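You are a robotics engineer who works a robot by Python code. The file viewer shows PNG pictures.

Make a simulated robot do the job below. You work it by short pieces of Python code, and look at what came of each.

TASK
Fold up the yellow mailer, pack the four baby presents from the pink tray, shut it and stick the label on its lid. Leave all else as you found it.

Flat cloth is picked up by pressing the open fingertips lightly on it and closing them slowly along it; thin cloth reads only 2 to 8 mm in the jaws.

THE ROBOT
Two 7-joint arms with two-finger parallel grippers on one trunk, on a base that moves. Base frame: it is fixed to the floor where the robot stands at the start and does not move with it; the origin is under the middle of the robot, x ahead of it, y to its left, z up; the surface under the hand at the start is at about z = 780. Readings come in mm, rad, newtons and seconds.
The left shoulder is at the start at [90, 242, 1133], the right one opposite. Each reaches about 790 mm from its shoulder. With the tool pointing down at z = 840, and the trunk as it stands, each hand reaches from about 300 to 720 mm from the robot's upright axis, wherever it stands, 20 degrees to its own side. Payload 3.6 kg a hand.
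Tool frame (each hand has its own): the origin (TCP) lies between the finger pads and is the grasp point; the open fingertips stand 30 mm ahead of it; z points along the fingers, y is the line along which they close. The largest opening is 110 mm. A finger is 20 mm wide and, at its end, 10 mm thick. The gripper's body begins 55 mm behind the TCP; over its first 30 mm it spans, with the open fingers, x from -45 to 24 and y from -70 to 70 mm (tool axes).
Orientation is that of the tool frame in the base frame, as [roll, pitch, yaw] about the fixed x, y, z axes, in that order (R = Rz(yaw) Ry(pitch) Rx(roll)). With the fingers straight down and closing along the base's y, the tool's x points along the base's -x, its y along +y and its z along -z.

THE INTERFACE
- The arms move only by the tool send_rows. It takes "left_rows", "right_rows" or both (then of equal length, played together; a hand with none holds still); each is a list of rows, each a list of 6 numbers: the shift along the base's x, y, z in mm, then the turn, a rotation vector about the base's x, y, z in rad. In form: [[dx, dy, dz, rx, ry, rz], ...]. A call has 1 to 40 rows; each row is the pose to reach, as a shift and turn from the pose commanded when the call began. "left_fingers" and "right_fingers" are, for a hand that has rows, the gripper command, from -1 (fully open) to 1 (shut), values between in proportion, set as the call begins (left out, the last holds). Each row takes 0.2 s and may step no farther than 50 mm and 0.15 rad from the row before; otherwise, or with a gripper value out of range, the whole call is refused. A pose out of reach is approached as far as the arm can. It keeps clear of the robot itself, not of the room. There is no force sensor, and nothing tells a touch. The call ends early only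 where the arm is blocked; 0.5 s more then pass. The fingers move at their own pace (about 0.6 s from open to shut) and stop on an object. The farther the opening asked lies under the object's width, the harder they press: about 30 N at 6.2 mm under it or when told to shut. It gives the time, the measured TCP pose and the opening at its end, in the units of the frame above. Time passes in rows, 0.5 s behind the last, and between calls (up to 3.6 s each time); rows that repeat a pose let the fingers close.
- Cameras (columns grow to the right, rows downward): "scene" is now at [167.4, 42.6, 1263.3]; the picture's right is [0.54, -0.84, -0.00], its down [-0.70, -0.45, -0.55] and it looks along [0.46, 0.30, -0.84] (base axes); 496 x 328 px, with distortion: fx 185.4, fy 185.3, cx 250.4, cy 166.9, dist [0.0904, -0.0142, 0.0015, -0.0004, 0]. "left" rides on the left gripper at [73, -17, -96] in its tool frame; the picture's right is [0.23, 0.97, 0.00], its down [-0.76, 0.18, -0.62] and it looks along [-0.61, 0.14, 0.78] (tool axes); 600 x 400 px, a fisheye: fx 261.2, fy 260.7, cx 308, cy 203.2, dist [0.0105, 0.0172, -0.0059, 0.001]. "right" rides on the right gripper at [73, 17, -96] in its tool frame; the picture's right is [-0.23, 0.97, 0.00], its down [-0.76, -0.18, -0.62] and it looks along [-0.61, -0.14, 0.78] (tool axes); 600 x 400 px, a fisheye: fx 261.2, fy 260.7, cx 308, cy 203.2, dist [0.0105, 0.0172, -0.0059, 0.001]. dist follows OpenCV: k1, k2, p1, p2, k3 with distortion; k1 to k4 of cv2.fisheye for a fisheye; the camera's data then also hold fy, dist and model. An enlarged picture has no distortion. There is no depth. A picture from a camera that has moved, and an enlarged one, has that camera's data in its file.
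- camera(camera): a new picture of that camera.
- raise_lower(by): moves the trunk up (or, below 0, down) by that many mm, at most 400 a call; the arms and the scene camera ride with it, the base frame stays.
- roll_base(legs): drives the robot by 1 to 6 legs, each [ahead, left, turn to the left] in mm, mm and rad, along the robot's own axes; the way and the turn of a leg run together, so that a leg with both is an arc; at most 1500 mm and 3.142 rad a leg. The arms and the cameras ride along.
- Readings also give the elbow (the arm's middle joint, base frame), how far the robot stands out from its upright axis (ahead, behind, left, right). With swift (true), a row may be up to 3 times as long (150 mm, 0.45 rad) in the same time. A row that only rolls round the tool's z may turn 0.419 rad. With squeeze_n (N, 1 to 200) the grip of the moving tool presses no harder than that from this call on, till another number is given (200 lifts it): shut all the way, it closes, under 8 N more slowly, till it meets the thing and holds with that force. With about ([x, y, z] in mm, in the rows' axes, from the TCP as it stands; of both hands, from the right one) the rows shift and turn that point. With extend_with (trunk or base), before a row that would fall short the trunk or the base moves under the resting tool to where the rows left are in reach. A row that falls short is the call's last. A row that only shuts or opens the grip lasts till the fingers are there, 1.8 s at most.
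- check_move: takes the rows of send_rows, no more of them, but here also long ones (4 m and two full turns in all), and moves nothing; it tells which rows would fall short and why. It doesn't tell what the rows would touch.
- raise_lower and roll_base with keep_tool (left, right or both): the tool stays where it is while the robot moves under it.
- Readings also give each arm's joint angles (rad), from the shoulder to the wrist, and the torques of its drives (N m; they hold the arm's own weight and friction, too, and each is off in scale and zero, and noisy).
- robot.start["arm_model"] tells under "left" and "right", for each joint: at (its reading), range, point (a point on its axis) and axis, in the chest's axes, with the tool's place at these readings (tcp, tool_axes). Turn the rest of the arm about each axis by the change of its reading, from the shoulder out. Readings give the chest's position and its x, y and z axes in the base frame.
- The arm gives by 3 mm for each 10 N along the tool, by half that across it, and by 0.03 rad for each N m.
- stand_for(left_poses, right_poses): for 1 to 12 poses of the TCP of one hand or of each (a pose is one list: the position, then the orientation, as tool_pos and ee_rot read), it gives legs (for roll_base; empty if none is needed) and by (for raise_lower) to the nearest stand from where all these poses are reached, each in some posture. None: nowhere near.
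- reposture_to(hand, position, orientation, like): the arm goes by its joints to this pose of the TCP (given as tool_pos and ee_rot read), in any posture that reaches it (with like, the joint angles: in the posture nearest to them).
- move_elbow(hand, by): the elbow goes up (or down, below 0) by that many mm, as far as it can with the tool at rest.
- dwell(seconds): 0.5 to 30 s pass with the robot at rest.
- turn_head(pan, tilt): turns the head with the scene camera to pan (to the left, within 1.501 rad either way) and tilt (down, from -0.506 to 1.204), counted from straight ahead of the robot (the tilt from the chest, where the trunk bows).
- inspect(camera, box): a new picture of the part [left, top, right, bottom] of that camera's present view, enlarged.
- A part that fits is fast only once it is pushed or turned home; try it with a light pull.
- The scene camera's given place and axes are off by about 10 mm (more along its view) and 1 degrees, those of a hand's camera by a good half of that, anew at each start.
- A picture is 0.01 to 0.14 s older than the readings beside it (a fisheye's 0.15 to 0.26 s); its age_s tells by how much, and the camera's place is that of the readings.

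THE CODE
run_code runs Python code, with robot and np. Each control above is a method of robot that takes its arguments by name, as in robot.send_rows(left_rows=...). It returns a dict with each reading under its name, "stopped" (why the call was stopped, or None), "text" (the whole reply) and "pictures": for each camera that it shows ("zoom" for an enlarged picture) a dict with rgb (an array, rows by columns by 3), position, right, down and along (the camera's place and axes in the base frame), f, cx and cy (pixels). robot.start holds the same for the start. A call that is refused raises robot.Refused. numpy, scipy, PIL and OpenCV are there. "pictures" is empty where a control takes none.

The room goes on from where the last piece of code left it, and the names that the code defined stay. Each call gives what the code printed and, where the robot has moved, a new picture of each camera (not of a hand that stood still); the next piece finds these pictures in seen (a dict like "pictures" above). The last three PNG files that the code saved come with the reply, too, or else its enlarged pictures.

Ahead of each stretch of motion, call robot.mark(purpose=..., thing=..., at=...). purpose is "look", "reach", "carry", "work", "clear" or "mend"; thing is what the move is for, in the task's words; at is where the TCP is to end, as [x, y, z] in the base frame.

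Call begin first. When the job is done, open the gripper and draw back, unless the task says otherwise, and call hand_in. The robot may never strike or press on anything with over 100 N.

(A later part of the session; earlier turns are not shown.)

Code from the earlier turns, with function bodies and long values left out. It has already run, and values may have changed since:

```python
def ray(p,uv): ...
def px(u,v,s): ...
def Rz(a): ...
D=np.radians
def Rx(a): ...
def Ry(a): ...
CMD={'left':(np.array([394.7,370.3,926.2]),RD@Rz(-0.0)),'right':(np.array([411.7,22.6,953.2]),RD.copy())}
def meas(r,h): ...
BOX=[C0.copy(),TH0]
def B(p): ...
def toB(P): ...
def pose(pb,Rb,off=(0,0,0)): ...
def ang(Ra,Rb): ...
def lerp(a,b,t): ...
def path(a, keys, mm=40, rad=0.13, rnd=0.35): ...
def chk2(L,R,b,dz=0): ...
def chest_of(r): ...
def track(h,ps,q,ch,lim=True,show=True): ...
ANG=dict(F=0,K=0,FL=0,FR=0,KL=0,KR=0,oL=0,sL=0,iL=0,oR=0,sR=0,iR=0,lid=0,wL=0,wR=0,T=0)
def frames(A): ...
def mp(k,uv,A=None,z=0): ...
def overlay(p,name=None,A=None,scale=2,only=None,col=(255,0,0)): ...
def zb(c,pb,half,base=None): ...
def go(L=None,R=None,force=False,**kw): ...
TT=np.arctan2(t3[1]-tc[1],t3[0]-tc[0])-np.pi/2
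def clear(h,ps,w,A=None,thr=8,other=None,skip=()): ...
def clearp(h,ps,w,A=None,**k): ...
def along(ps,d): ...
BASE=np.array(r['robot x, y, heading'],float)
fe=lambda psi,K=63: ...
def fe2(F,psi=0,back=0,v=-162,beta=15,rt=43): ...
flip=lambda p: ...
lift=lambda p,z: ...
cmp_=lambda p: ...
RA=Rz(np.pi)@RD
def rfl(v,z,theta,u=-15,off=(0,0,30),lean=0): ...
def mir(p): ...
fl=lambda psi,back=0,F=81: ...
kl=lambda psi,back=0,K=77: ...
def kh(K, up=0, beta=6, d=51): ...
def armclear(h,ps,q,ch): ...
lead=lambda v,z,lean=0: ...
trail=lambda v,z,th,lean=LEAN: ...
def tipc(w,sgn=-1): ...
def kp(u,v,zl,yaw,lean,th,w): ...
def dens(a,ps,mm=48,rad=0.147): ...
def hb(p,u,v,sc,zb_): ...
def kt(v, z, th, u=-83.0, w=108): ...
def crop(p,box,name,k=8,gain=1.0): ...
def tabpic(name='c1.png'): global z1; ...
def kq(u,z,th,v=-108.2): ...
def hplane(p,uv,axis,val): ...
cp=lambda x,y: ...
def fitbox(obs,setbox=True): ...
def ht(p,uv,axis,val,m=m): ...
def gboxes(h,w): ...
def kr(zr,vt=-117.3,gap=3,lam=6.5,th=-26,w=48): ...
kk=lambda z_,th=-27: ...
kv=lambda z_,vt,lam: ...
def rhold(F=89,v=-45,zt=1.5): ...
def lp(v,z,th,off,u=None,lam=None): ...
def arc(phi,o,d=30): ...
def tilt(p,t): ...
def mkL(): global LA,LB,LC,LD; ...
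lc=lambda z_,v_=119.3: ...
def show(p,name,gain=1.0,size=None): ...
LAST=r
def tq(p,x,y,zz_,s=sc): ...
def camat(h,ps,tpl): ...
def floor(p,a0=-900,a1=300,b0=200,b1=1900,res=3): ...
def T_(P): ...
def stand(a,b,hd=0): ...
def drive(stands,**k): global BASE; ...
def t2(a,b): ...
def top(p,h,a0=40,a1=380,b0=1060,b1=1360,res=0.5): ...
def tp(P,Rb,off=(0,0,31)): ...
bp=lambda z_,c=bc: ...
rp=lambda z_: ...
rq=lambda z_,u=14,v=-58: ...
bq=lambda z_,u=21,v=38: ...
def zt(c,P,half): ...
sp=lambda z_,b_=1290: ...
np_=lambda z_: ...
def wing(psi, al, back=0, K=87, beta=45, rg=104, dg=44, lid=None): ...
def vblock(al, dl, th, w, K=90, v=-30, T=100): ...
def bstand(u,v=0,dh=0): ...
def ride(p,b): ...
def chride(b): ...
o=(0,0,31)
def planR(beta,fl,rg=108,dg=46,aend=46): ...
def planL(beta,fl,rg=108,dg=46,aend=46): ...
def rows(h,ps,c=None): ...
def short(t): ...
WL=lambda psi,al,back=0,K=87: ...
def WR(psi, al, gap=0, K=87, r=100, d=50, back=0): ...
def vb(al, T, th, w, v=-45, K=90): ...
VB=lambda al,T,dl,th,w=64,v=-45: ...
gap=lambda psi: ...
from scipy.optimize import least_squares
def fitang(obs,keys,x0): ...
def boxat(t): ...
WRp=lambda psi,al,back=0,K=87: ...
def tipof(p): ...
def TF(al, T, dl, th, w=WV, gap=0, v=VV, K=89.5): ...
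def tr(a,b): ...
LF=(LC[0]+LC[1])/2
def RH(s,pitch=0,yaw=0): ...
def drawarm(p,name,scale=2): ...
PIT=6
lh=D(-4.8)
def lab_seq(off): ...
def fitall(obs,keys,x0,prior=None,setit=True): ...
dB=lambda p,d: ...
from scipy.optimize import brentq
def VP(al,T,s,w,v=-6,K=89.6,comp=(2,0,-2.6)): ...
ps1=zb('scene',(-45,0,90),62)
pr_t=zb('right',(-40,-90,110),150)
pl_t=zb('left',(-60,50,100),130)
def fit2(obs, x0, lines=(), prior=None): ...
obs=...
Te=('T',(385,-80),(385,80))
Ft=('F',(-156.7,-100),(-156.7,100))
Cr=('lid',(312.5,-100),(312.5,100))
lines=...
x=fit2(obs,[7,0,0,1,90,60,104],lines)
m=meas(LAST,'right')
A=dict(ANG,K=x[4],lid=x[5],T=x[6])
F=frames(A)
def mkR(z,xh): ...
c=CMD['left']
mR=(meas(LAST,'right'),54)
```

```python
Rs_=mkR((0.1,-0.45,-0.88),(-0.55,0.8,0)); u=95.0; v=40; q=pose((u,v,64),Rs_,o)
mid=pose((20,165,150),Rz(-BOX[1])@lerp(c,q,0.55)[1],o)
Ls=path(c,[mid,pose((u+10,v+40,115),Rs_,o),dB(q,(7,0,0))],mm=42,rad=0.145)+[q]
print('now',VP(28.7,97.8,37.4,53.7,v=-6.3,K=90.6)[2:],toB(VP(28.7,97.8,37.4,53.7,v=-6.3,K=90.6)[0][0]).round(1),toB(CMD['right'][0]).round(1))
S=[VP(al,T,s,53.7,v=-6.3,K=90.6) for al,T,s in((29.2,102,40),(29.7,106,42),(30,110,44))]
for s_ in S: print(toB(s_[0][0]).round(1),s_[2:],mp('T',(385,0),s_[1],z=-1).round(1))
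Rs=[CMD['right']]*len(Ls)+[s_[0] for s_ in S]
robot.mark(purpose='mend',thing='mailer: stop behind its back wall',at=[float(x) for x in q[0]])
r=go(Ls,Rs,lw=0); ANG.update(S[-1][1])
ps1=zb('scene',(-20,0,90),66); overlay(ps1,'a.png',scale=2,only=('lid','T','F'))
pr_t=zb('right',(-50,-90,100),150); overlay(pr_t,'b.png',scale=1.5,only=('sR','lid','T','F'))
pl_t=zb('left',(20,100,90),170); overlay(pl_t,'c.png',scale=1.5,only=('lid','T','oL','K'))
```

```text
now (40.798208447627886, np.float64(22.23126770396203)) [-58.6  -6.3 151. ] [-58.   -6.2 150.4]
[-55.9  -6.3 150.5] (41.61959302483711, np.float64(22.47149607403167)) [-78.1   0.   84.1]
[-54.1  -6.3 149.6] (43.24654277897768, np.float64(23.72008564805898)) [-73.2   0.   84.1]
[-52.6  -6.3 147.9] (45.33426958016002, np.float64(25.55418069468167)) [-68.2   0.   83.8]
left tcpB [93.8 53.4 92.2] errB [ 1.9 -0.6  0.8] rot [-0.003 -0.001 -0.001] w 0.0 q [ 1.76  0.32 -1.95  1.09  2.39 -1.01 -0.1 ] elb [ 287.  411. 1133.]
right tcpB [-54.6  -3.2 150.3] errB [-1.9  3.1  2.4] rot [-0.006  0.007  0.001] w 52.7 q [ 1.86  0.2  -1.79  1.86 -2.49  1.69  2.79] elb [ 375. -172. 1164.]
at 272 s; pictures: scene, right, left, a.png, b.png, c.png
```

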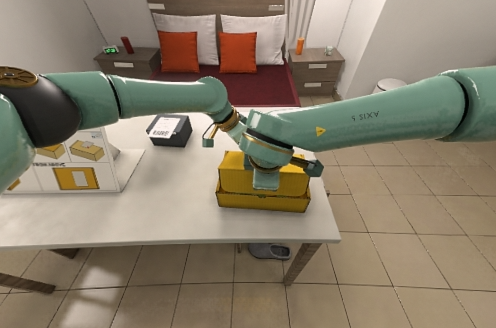

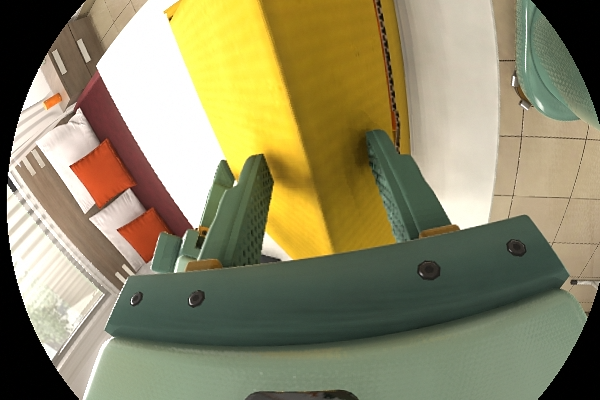

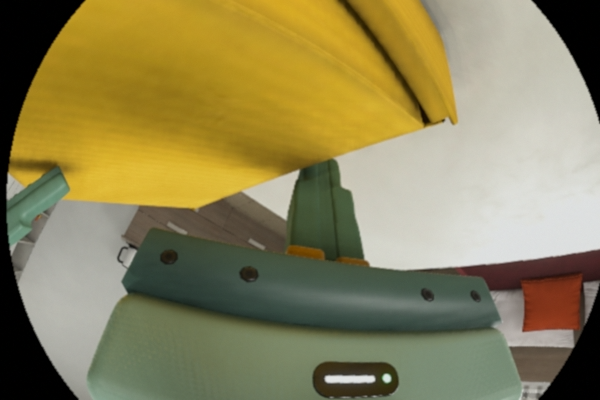

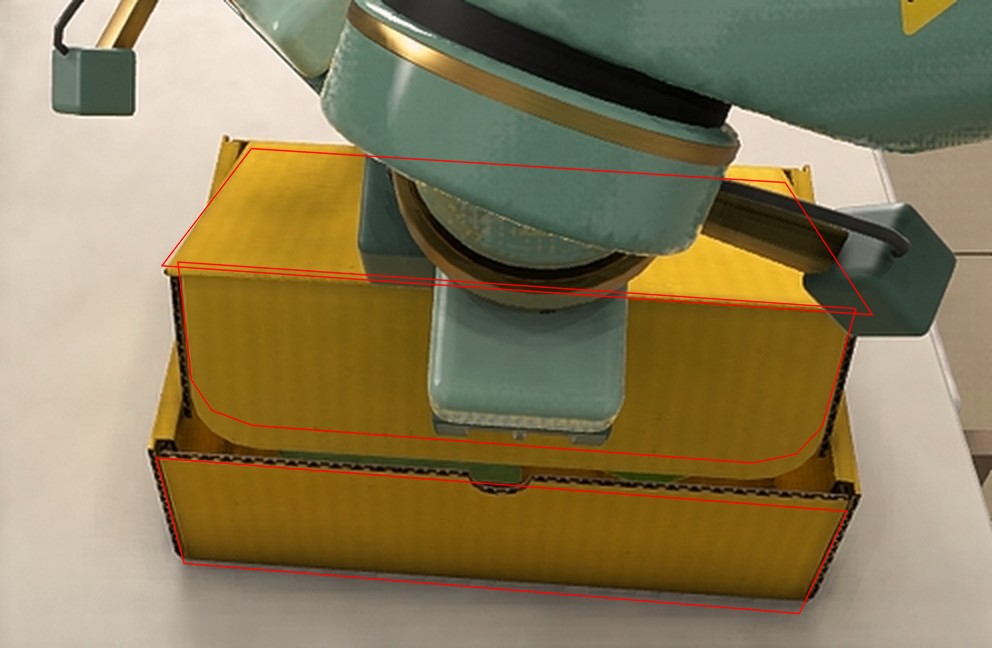

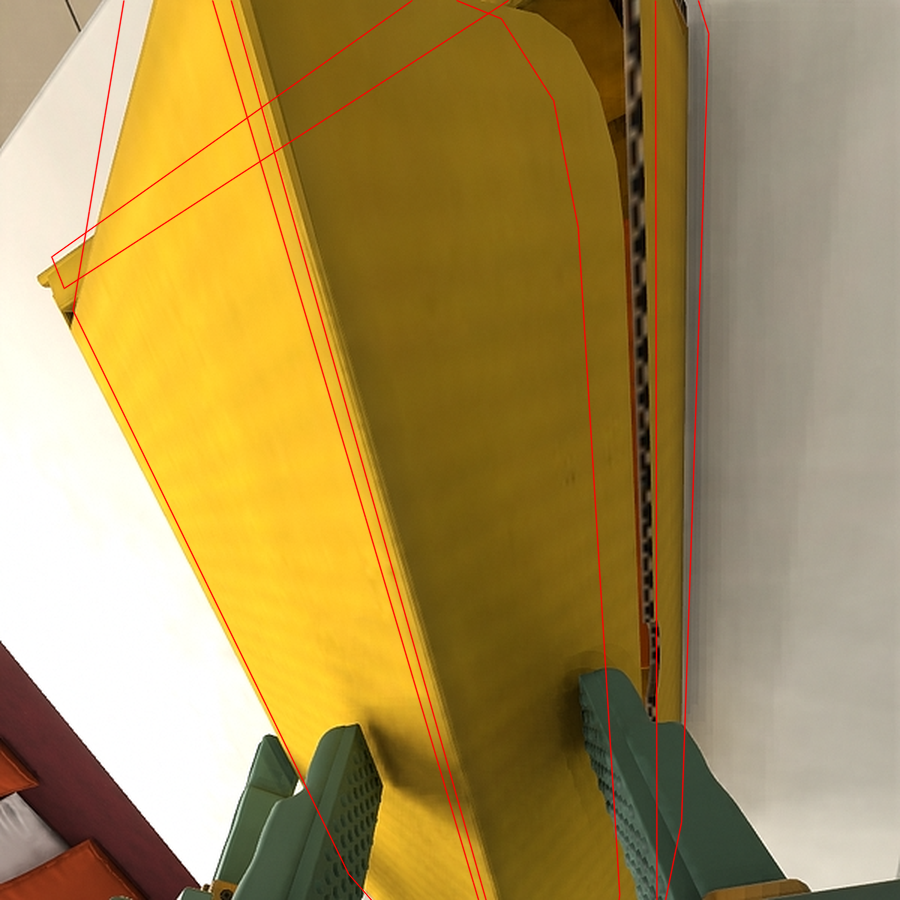

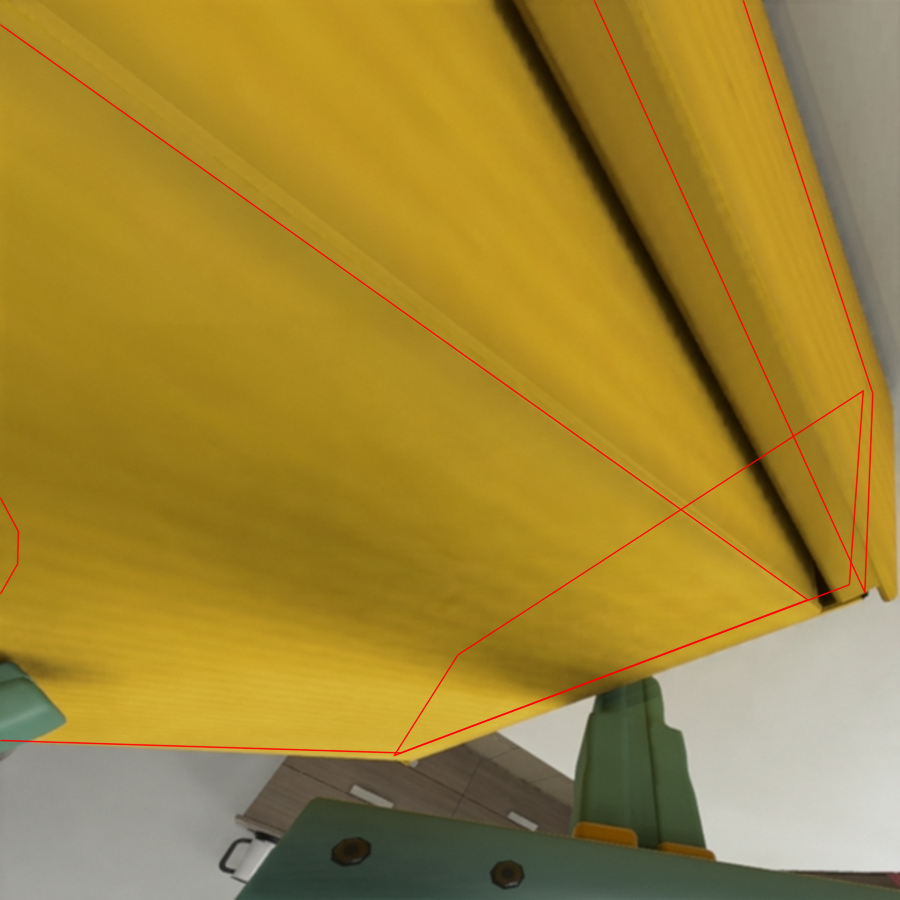

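```python
obs=[(ps1,861,496,2,None,(-80,-124.5,79)),(ps1,148,448,2,None,(-80,124.5,79)),(ps1,813,599,2,None,(-80,-124,-1)),(ps1,180,557,2,None,(-80,124,-1)),(ps1,165,271,2,'lid',(312.5,113)),(ps1,226,136,2,None,(80,124,79)),(ps1,806,166,2,None,(80,-124,79)),
(pl_t,890,598,1.5,None,(80,124,79)),(pl_t,820,609,1.5,'lid',(158,113)),(pr_t,39,277,1.5,None,(80,-124.5,79))]
lines=[(ps1,300,449,2)+Te,(ps1,700,477,2)+Te,(pr_t,629,340,1.5)+Te,(pr_t,640,600,1.5)+Te,(ps1,300,463,2)+Ft,(ps1,700,487,2)+Ft,(pr_t,636,120,1.5)+Ft,(pr_t,648,500,1.5)+Ft,(pr_t,355,400,1.5)+Cr,(pr_t,460,780,1.5)+Cr]
x=fit2(obs,[4,0,0,0,90,60,104],lines)
def where(x,w):
    m=meas(LAST,'right'); A=dict(ANG,K=x[4],lid=x[5],T=x[6]); F=frames(A)
    for nm,y in(('front',w/2),('rear',-w/2)):
        Q=Rz(-D(x[2]))@(toB(m[0]+m[1]@np.array([0,y,31]))-[x[0],x[1],0]); c=np.array([80,0,-2.]); Q=c+Ry(-D(x[3]))@(Q-c); print(nm,Q.round(1),'lid frame',(F['lid'][1].T@(Q-F['lid'][0])).round(1),'T frame',(F['T'][1].T@(Q-F['T'][0])).round(1))
    print('flap edge',mp('T',(385,0),A,z=-1).round(1),'wall top',mp('F',(-156.7,0),A,z=-1).round(1))
where(x,52.7)
z=zb('right',(-78,-70,80),50); show(z,'a.png',gain=1.2)
z=zb('scene',(-78,90,80),22); show(z,'b.png',gain=1.2)
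z=zb('scene',(-78,-90,80),22); show(z,'c.png',gain=1.2)
```

```text
[  3.3   0.1   0.6   0.3  91.3  60.7 102.2] alpha 28.0 res [0.4 0.8 3.1 2.3 1.  1.1 1.6 0.5 0.6 3.1] [ 2.2  1.6 -1.  -1.8 -0.2  1.4 -1.2 -2.3 -1.3 -0.8  1.3]
front [-69.2  -2.8 110.3] lid frame [302.4  -2.8  39. ] T frame [353.7  -2.8   0.4]
rear [-21.6  -3.2 133. ] lid frame [271.   -3.2  -3.3] T frame [319.   -3.2  40.1]
flap edge [-79.    0.   80.6] wall top [-80.4   0.   76.7]
at 272 s; pictures: a.png, b.png, c.png
```

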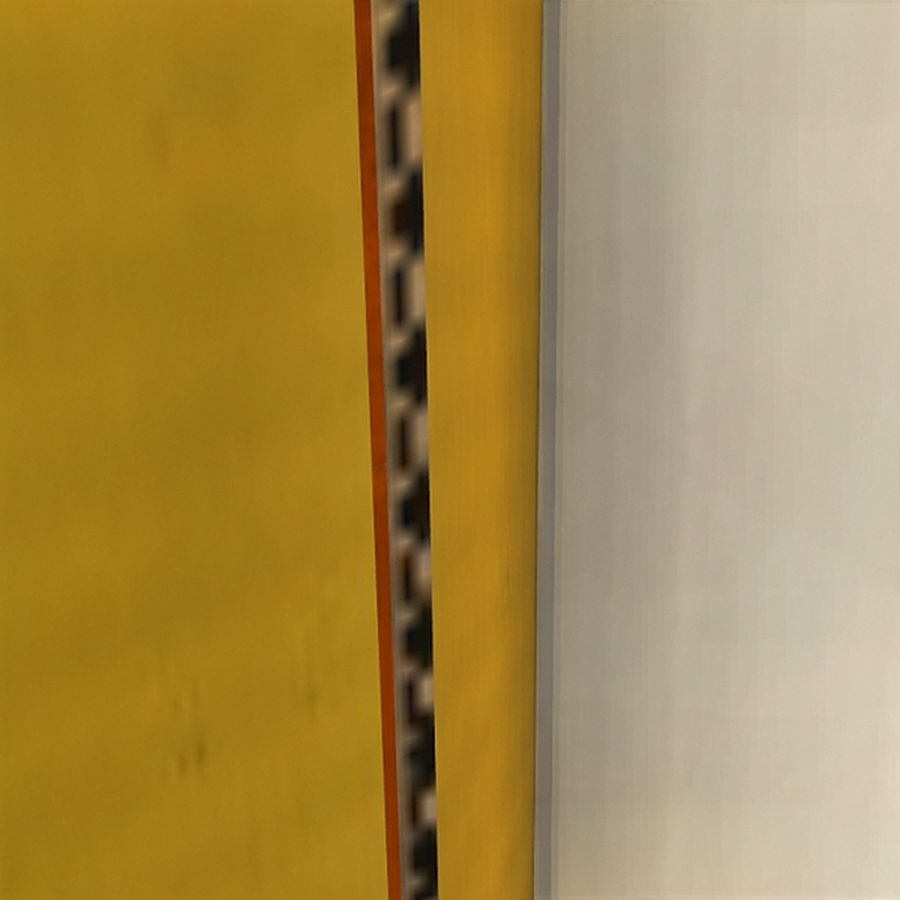

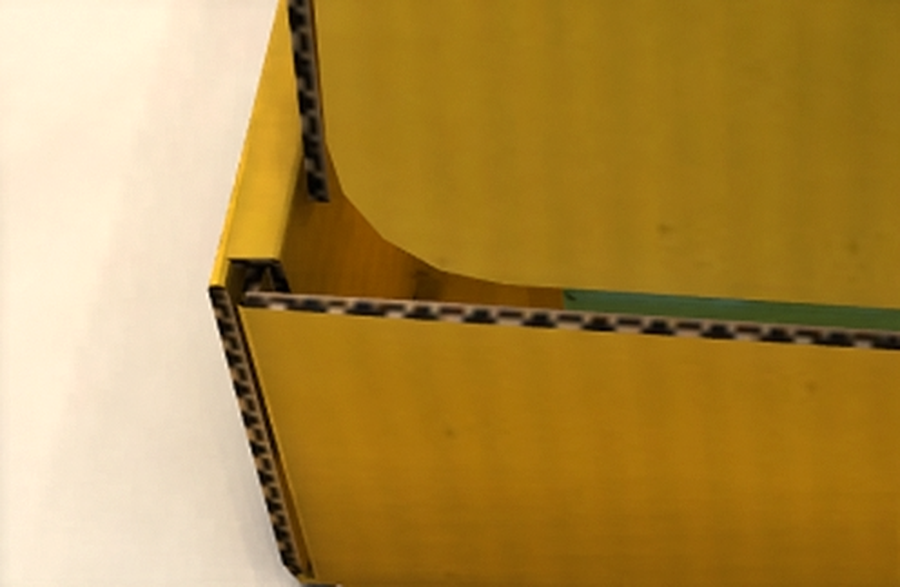

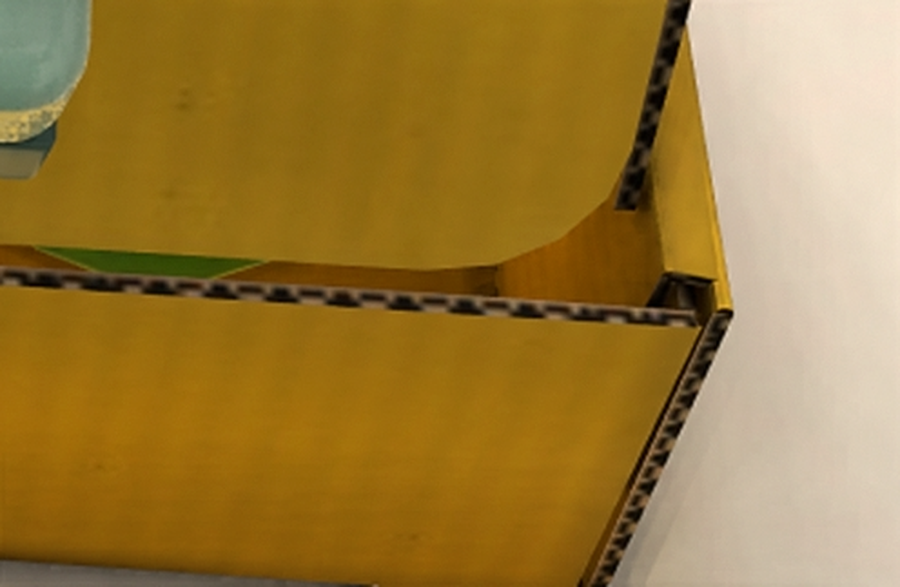

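```python
cL=CMD['left']; cR=CMD['right']
robot.mark(purpose='work',thing='front flap of the mailer lid',at=[float(a) for a in dB(cR,(5,0,0.5))[0]])
r=go([dB(cL,(-1.5,-5,0)),dB(cL,(-3.5,-10,0))],[dB(cR,(2.5,0,0.3)),dB(cR,(5,0,0.5))])
ps1=zb('scene',(-20,0,90),66); show(ps1,'a.png',size=(992,648))
pr_t=zb('right',(-50,-90,100),150); show(pr_t,'b.png',size=(900,900))
z=zb('scene',(-78,-90,80),22); show(z,'c.png',gain=1.2)
```

```text
left tcpB [90.5 44.6 92.2] errB [2.1 0.5 0.8] rot [-0.002  0.001  0.002] w 0.0 q [ 1.76  0.31 -1.96  1.1   2.37 -1.   -0.08] elb [ 290.  408. 1134.]
right tcpB [-49.5  -5.5 151.3] errB [-1.9  0.8  2.9] rot [-0.011  0.007  0.001] w 53.1 q [ 1.86  0.2  -1.79  1.85 -2.48  1.69  2.78] elb [ 375. -172. 1164.]
at 273 s; pictures: scene, right, left, a.png, b.png, c.png
```

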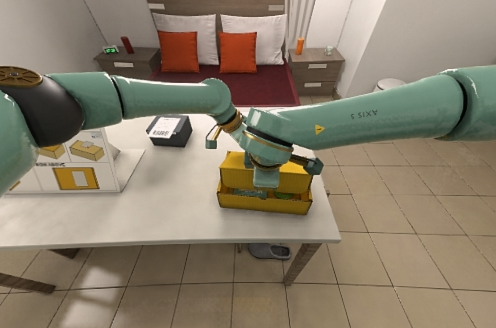

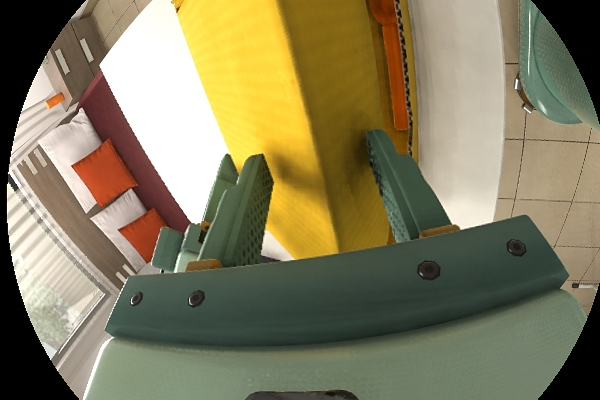

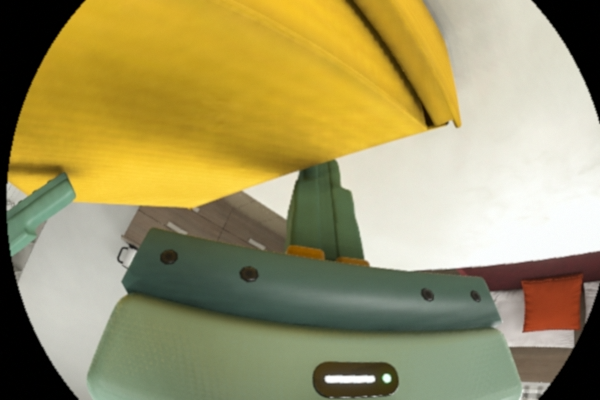

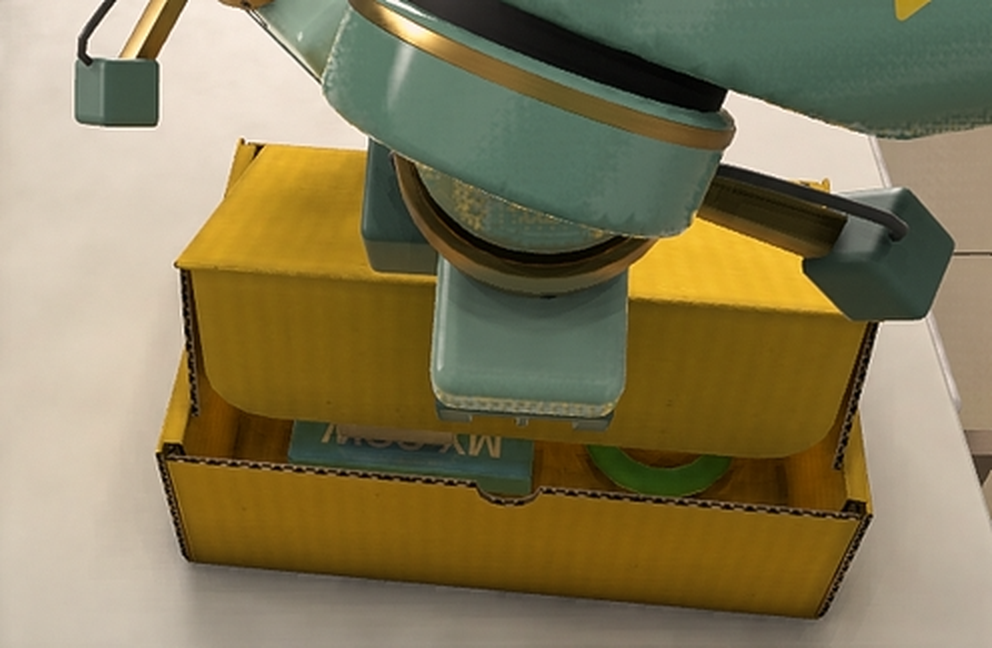

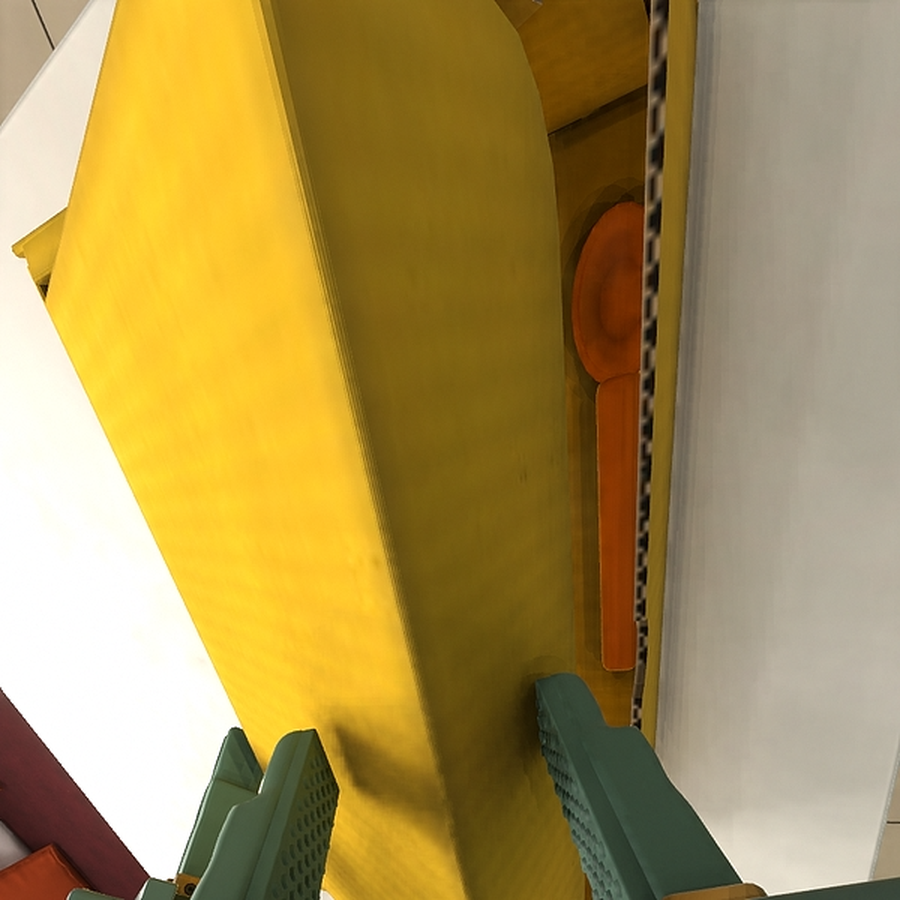

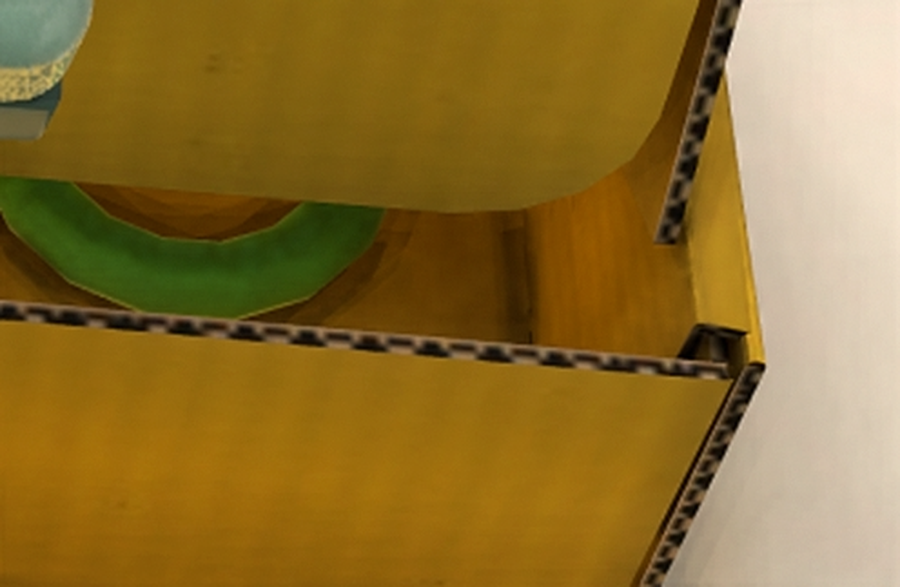

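```python
obs=[(ps1,873,516,2,None,(-80,-124.5,79)),(ps1,156,453,2,None,(-80,124.5,79)),(ps1,822,618,2,None,(-80,-124,-1)),(ps1,188,560,2,None,(-80,124,-1)),(ps1,176,265,2,'lid',(312.5,113)),(ps1,243,139,2,None,(80,124,79)),(ps1,827,181,2,None,(80,-124,79)),(pr_t,13,248,1.5,None,(80,-124.5,79))]
lines=[(ps1,300,422,2)+Te,(ps1,740,457,2)+Te,(pr_t,563,340,1.5)+Te,(pr_t,572,600,1.5)+Te,(ps1,300,471,2)+Ft,(ps1,700,505,2)+Ft,(pr_t,655,120,1.5)+Ft,(pr_t,644,500,1.5)+Ft,(pr_t,345,350,1.5)+Cr,(pr_t,442,780,1.5)+Cr]
x=fit2(obs,[0,-5,0,0,91,60,114],lines); where(x,53)
BOX[:]=[B((x[0],x[1],0)),BOX[1]+D(x[2])]; ANG.update(K=x[4],lid=x[5],T=x[6]); KK=90.8
vv=float(tipof(CMD['right'])[1]); print(vv)
def Trest(al):
    f=lambda T:(lambda F:(F[1].T@(np.array([-79.,0,76.7])-F[0]))[2]+2)(frames(dict(ANG,K=KK,lid=180-KK-al,T=T))['T'])
    return brentq(f,60,130)
def RP(al,s,th,w=53):
    A=dict(ANG,K=KK,lid=180-KK-al,T=Trest(max(al,3))); Pr=mp('lid',(312.5-s,vv),A,z=-2)
    return pose(Pr+np.array([1.5,0,-2.5]),Rz(D(-90))@Rx(D(th))@RA,(0,-w/2,31)),A
S=[VP(al,T,s,53,v=vv,K=KK) for al,T,s in((26.5,113,47.5),(22.5,110,47.5))]
for s_ in S: print(toB(s_[0][0]).round(1),s_[2:],mp('T',(385,0),s_[1],z=-1).round(1))
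S+=[RP(*a) for a in((18.5,46,19),(14,44,12),(9.5,42,6),(5,41,2),(1.5,41,0),(-1,41,0))]
for s_ in S: print(round(180-KK-s_[1]['lid'],1),round(s_[1]['T'],1),tipof(s_[0]).round(1),clear('right',dB(s_[0],(-1.5,0,2.5)),53,s_[1],thr=10,skip=('lid',)))
print(toB(CMD['right'][0]).round(1))
```

```text
[  0.6  -5.1  -0.6  -0.4  91.4  58.6 113.5] alpha 30.0 res [0.2 0.3 1.9 2.  0.7 1.7 0.6 3.9] [ 0.6  1.7 -1.  -0.9 -0.2  0.2 -0.2 -1.  -0.5 -0.6  1.4]
front [-60.2  -1.5 113. ] lid frame [294.4  -1.5  37.4] T frame [354.9  -1.5   0.3]
rear [-12.1  -0.7 135.1] lid frame [263.8  -0.7  -5.9] T frame [327.4  -0.7  45.6]
flap edge [-64.9   0.   83.2] wall top [-80.4   0.   76.7]
-1.614687581177966
[-52.8  -1.6 140.3] (43.762649402354356, np.float64(26.031028176032713)) [-64.8   0.   74.6]
[-55.7  -1.6 134.1] (39.844439442186015, np.float64(25.07985619129975)) [-68.    0.   64.7]
26.5 113 [-39.2  -1.6 112.4] [('T', 'tip+', 0.9)]
22.5 110 [-42.6  -1.6 106. ] [('T', 'tip+', 0.5)]
18.5 98.0 [-48.2  -1.6 102.2] [('T', 'tip+', 0.1)]
14.0 95.2 [-53.5  -1.6  97.7] [('T', 'tip+', 4.9)]
9.5 92.0 [-57.7  -1.6  92.3] [('T', 'tip+', 8.8)]
5.0 87.4 [-60.1  -1.6  85.5] []
1.5 83.4 [-60.5  -1.6  79.5] [('F', 'tip+', 8.7)]
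-1.0 83.4 [-60.6  -1.6  74.5] [('F', 'tip+', 7.3)]
[-48.2  -1.8 148.4]
at 273 s; pictures: none, as the robot has not moved
```

```python
c=CMD['left']; gL=tp(LF+Rz(lh)@[16,0,0],RH(-1,PIT,np.degrees(lh))); pre=along(gL,-65); pre=(pre[0]+Rz(TT)@[0,-8,4],pre[1])
print('turn',np.degrees(ang(c[1],pre[1])))
Rb_=lambda t:Rz(-BOX[1])@lerp(c,pre,t)[1]
keys=[dB(c,(10,18,28)),pose((110,170,150),Rb_(0.22),o),pose((85,285,150),Rb_(0.62),o),pose((78,335,110),Rb_(0.9),o),pre]
LP=path(c,keys,mm=45,rad=0.145); print(len(LP))
Ac=dict(ANG,K=KK,lid=180-KK-12,T=92)
for i,q in enumerate(LP):
    cl=clear('left',q,20,Ac,thr=25)
    if cl: print(i,tipof(q).round(),cl)
Rs=dens(CMD['right'],[s_[0] for s_ in S]); Ls=[c]*3+LP
print(len(Rs),chk2(Ls+[gL],Rs,BASE))
q,w=track('left',LP+[gL],LAST['left_joint angles'],chest_of(LAST),show=True)
```

```text
turn 134.47425013783982
17
0 [101.  63.  97.] [('K', 'tip-', 17.0), ('lid', 'tip-', 17.0)]
8 every row is in reach
0 [ 1.81  0.38 -1.93  1.12  2.42 -1.05 -0.08] err 0.0 elbow [ 282.  428. 1146.] wrist [ 531.  301. 1071.]
1 [ 1.83  0.52 -1.92  1.23  2.42 -0.96 -0.06] err 0.0 elbow [ 262.  465. 1150.] wrist [ 515.  345. 1077.]
2 [ 1.83  0.64 -1.89  1.31  2.43 -0.89 -0.05] err 0.0 elbow [ 239.  497. 1150.] wrist [ 497.  387. 1081.]
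3 [ 1.82  0.75 -1.87  1.37  2.44 -0.81 -0.04] err 0.0 elbow [ 215.  523. 1148.] wrist [ 479.  423. 1081.]
4 [ 1.8   0.85 -1.86  1.44  2.44 -0.71 -0.03] err 0.0 elbow [ 193.  543. 1142.] wrist [ 458.  448. 1073.]
5 [ 1.77  0.94 -1.84  1.51  2.44 -0.59 -0.03] err 0.0 elbow [ 171.  558. 1136.] wrist [ 436.  467. 1062.]
6 [ 1.73  1.01 -1.83  1.58  2.44 -0.46 -0.03] err 0.0 elbow [ 150.  571. 1128.] wrist [ 414.  481. 1048.]
7 [ 1.67  1.08 -1.8   1.64  2.45 -0.34 -0.05] err 0.0 elbow [ 130.  581. 1120.] wrist [ 392.  492. 1034.]
8 [ 1.59  1.15 -1.74  1.69  2.49 -0.22 -0.09] err 0.0 elbow [ 111.  589. 1110.] wrist [ 371.  501. 1020.]
9 [ 1.46  1.2  -1.62  1.73  2.54 -0.11 -0.15] err 0.0 elbow [  91.  594. 1098.] wrist [ 352.  507. 1006.]
10 [ 1.24  1.23 -1.41  1.77  2.58 -0.   -0.2 ] err 0.0 elbow [  74.  596. 1079.] wrist [335. 508. 991.]
11 [ 0.98  1.22 -1.16  1.8   2.54  0.1  -0.2 ] err 0.0 elbow [  60.  593. 1057.] wrist [322. 503. 974.]
12 [ 0.78  1.19 -0.97  1.82  2.46  0.22 -0.15] err 0.0 elbow [  49.  589. 1035.] wrist [312. 496. 956.]
13 [ 0.65  1.15 -0.86  1.83  2.38  0.34 -0.09] err 0.0 elbow [  41.  583. 1017.] wrist [303. 487. 939.]
14 [ 0.56  1.11 -0.79  1.84  2.31  0.46 -0.04] err 0.0 elbow [  36.  576. 1001.] wrist [297. 477. 924.]
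15 [ 0.49  1.06 -0.74  1.82  2.25  0.56  0.01] err 0.0 elbow [ 32. 567. 984.] wrist [293. 469. 907.]
16 [ 0.43  0.99 -0.69  1.78  2.19  0.65  0.07] err 0.0 elbow [ 29. 556. 966.] wrist [292. 463. 888.]
17 [ 0.61  0.84 -0.72  1.49  2.21  0.47  0.1 ] err 0.0 elbow [ 78. 531. 947.] wrist [354. 480. 877.]
at 273 s; pictures: scene
```

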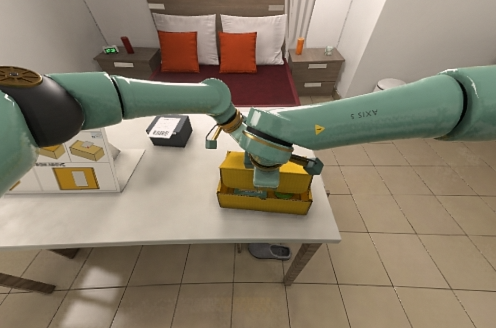

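```python
b_=path(gL,[lift(along(gL,-30),35),pose((-20,230,130),RH(-1,8),o),pose((-42,-20,115),RH(-1,9),o),pose((-42,-20,93),RH(-1,8),o)],mm=70)+[pose((-64,-20,98),RH(-1,8),o),pose((-64,-10,130),RH(-1,12),o),pose((-40,120,150),RH(-1,20),o)]
print(len(LP+[gL]+b_),chk2(LP+[gL]+b_,None,BASE))
robot.mark(purpose='work',thing='mailer lid',at=[float(a) for a in Rs[-1][0]])
r=go(Ls[:8],Rs)
ANG.update(K=KK,lid=180-KK,T=90)
ps1=zb('scene',(-10,0,70),66); overlay(ps1,'a.png',scale=2,only=('lid','F'))
pr_t=zb('right',(-40,-90,80),150); show(pr_t,'b.png',size=(900,900))
pl_t=zb('left',(0,100,80),120); show(pl_t,'c.png',size=(900,900))
```

```text
29 every row is in reach
left tcpB [ 95.1 200.5 164.9] errB [ 0.9  1.5 -2.7] rot [0.004 0.006 0.004] w 0.0 q [ 1.82  0.84 -1.89  1.44  2.47 -0.7  -0.05] elb [ 192.  542. 1149.]
right tcpB [-61.   -0.1 107.5] errB [-0.4  1.5  2. ] rot [-0.002 -0.004  0.003] w 52.6 q [ 1.71  0.18 -1.72  1.56 -2.13  1.7   2.45] elb [ 374. -166. 1125.]
at 275 s; pictures: scene, right, left, a.png, b.png, c.png
```

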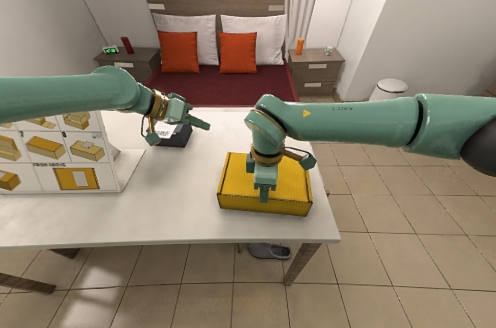

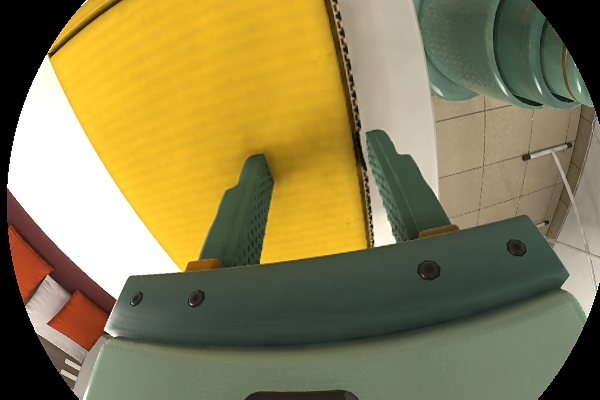

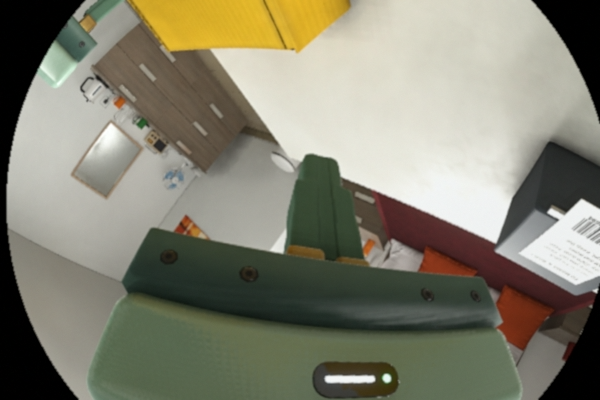

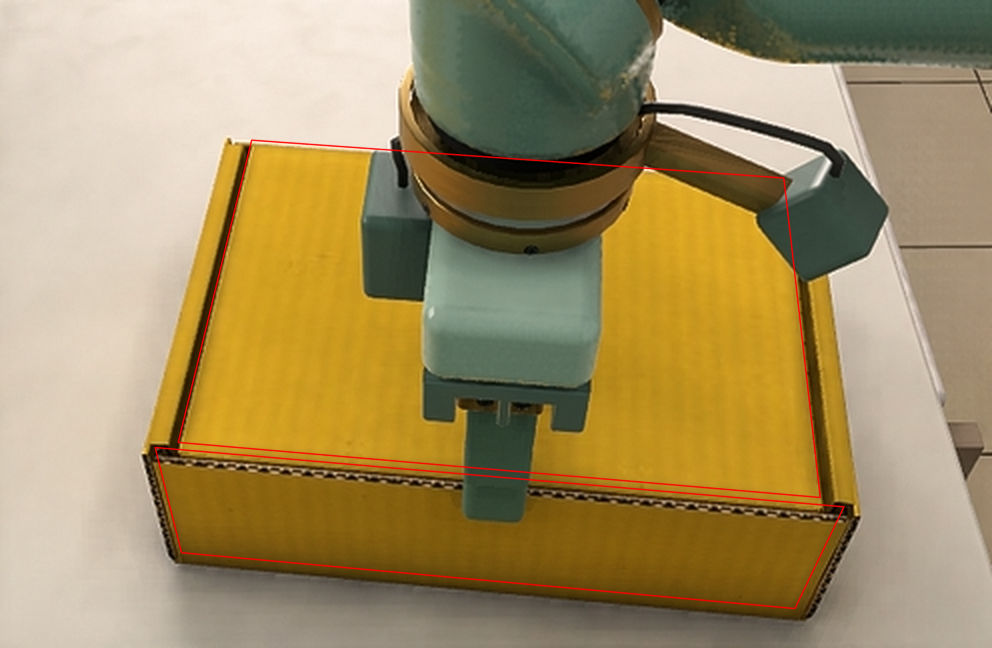

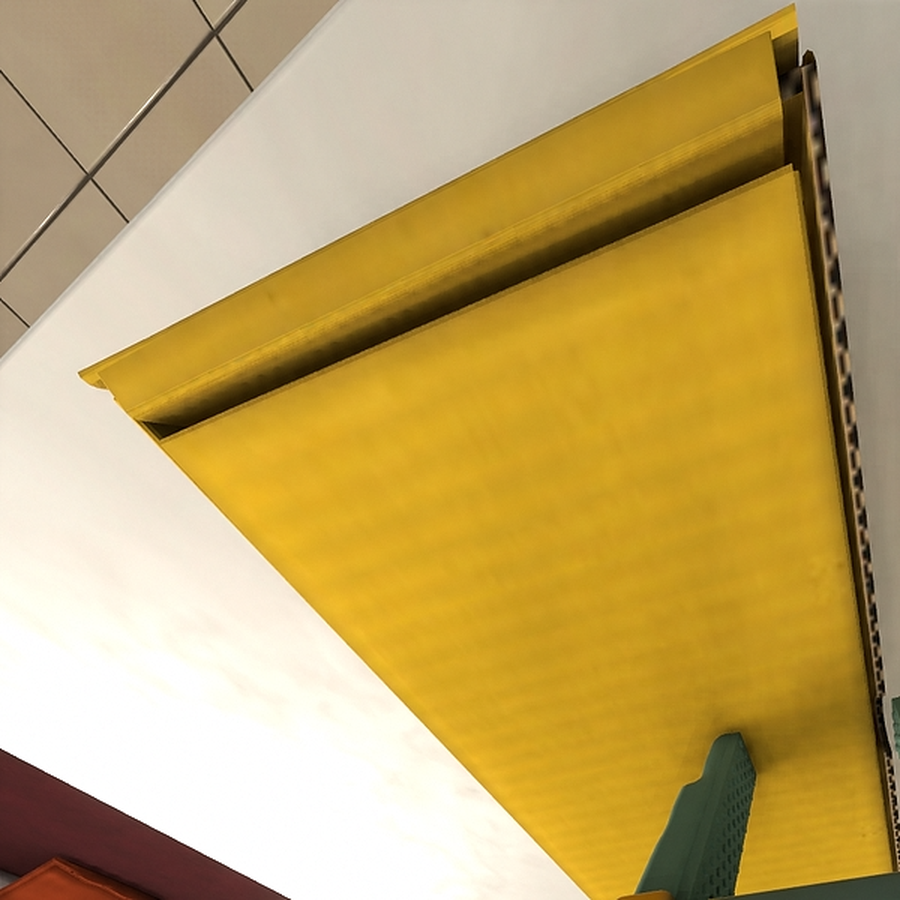

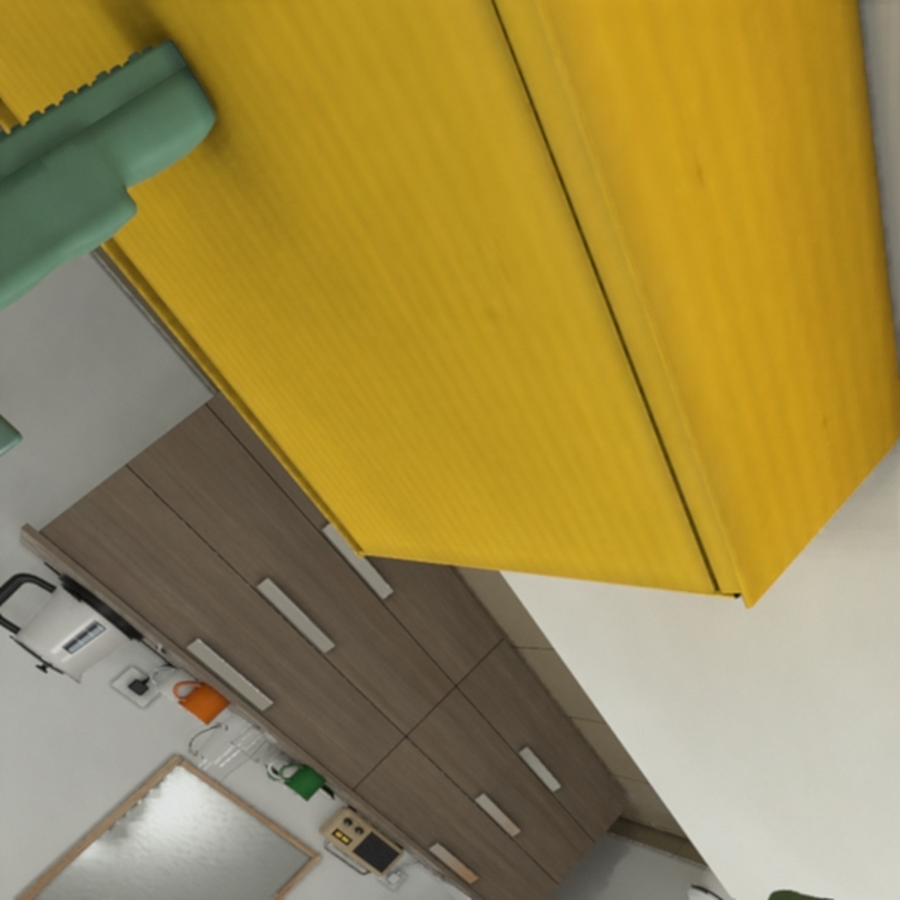

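```python
cR=CMD['right']; Rv=Rz(D(-90))@RA
Rs=path(cR,[dB(cR,(0,0,30)),pose((50,-60,140),Rv,o)],mm=30)
LP2=LP[5:]; print(len(LP2),len(Rs))
robot.mark(purpose='reach',thing='label',at=[float(a) for a in LP2[-1][0]])
r=go(LP2,Rs,lw=26)
ps1=zb('scene',(-10,0,70),66); show(ps1,'a.png',size=(992,648))
zl=zt('left',(335,545,75),110); show(zl,'b.png',size=(900,900))
zs=zt('scene',(330,545,70),40); show(zs,'c.png',size=(992,648))
```

```text
12 6
left tcpB [ 45.5 361.3  87. ] errB [-0.7  0.8  0.3] rot [-0.002 -0.004 -0.   ] w 26.1 q [ 0.54  1.06 -0.86  1.78  2.12  0.73  0.17] elb [ 40. 566. 984.]
right tcpB [ 51.5 -57.8 172.1] errB [1.5 2.2 1.1] rot [-0.002 -0.001  0.005] w 52.5 q [ 1.85  0.18 -1.73  1.13 -1.99  1.79  1.96] elb [ 374. -162. 1165.]
at 278 s; pictures: scene, right, left, a.png, b.png, c.png
```

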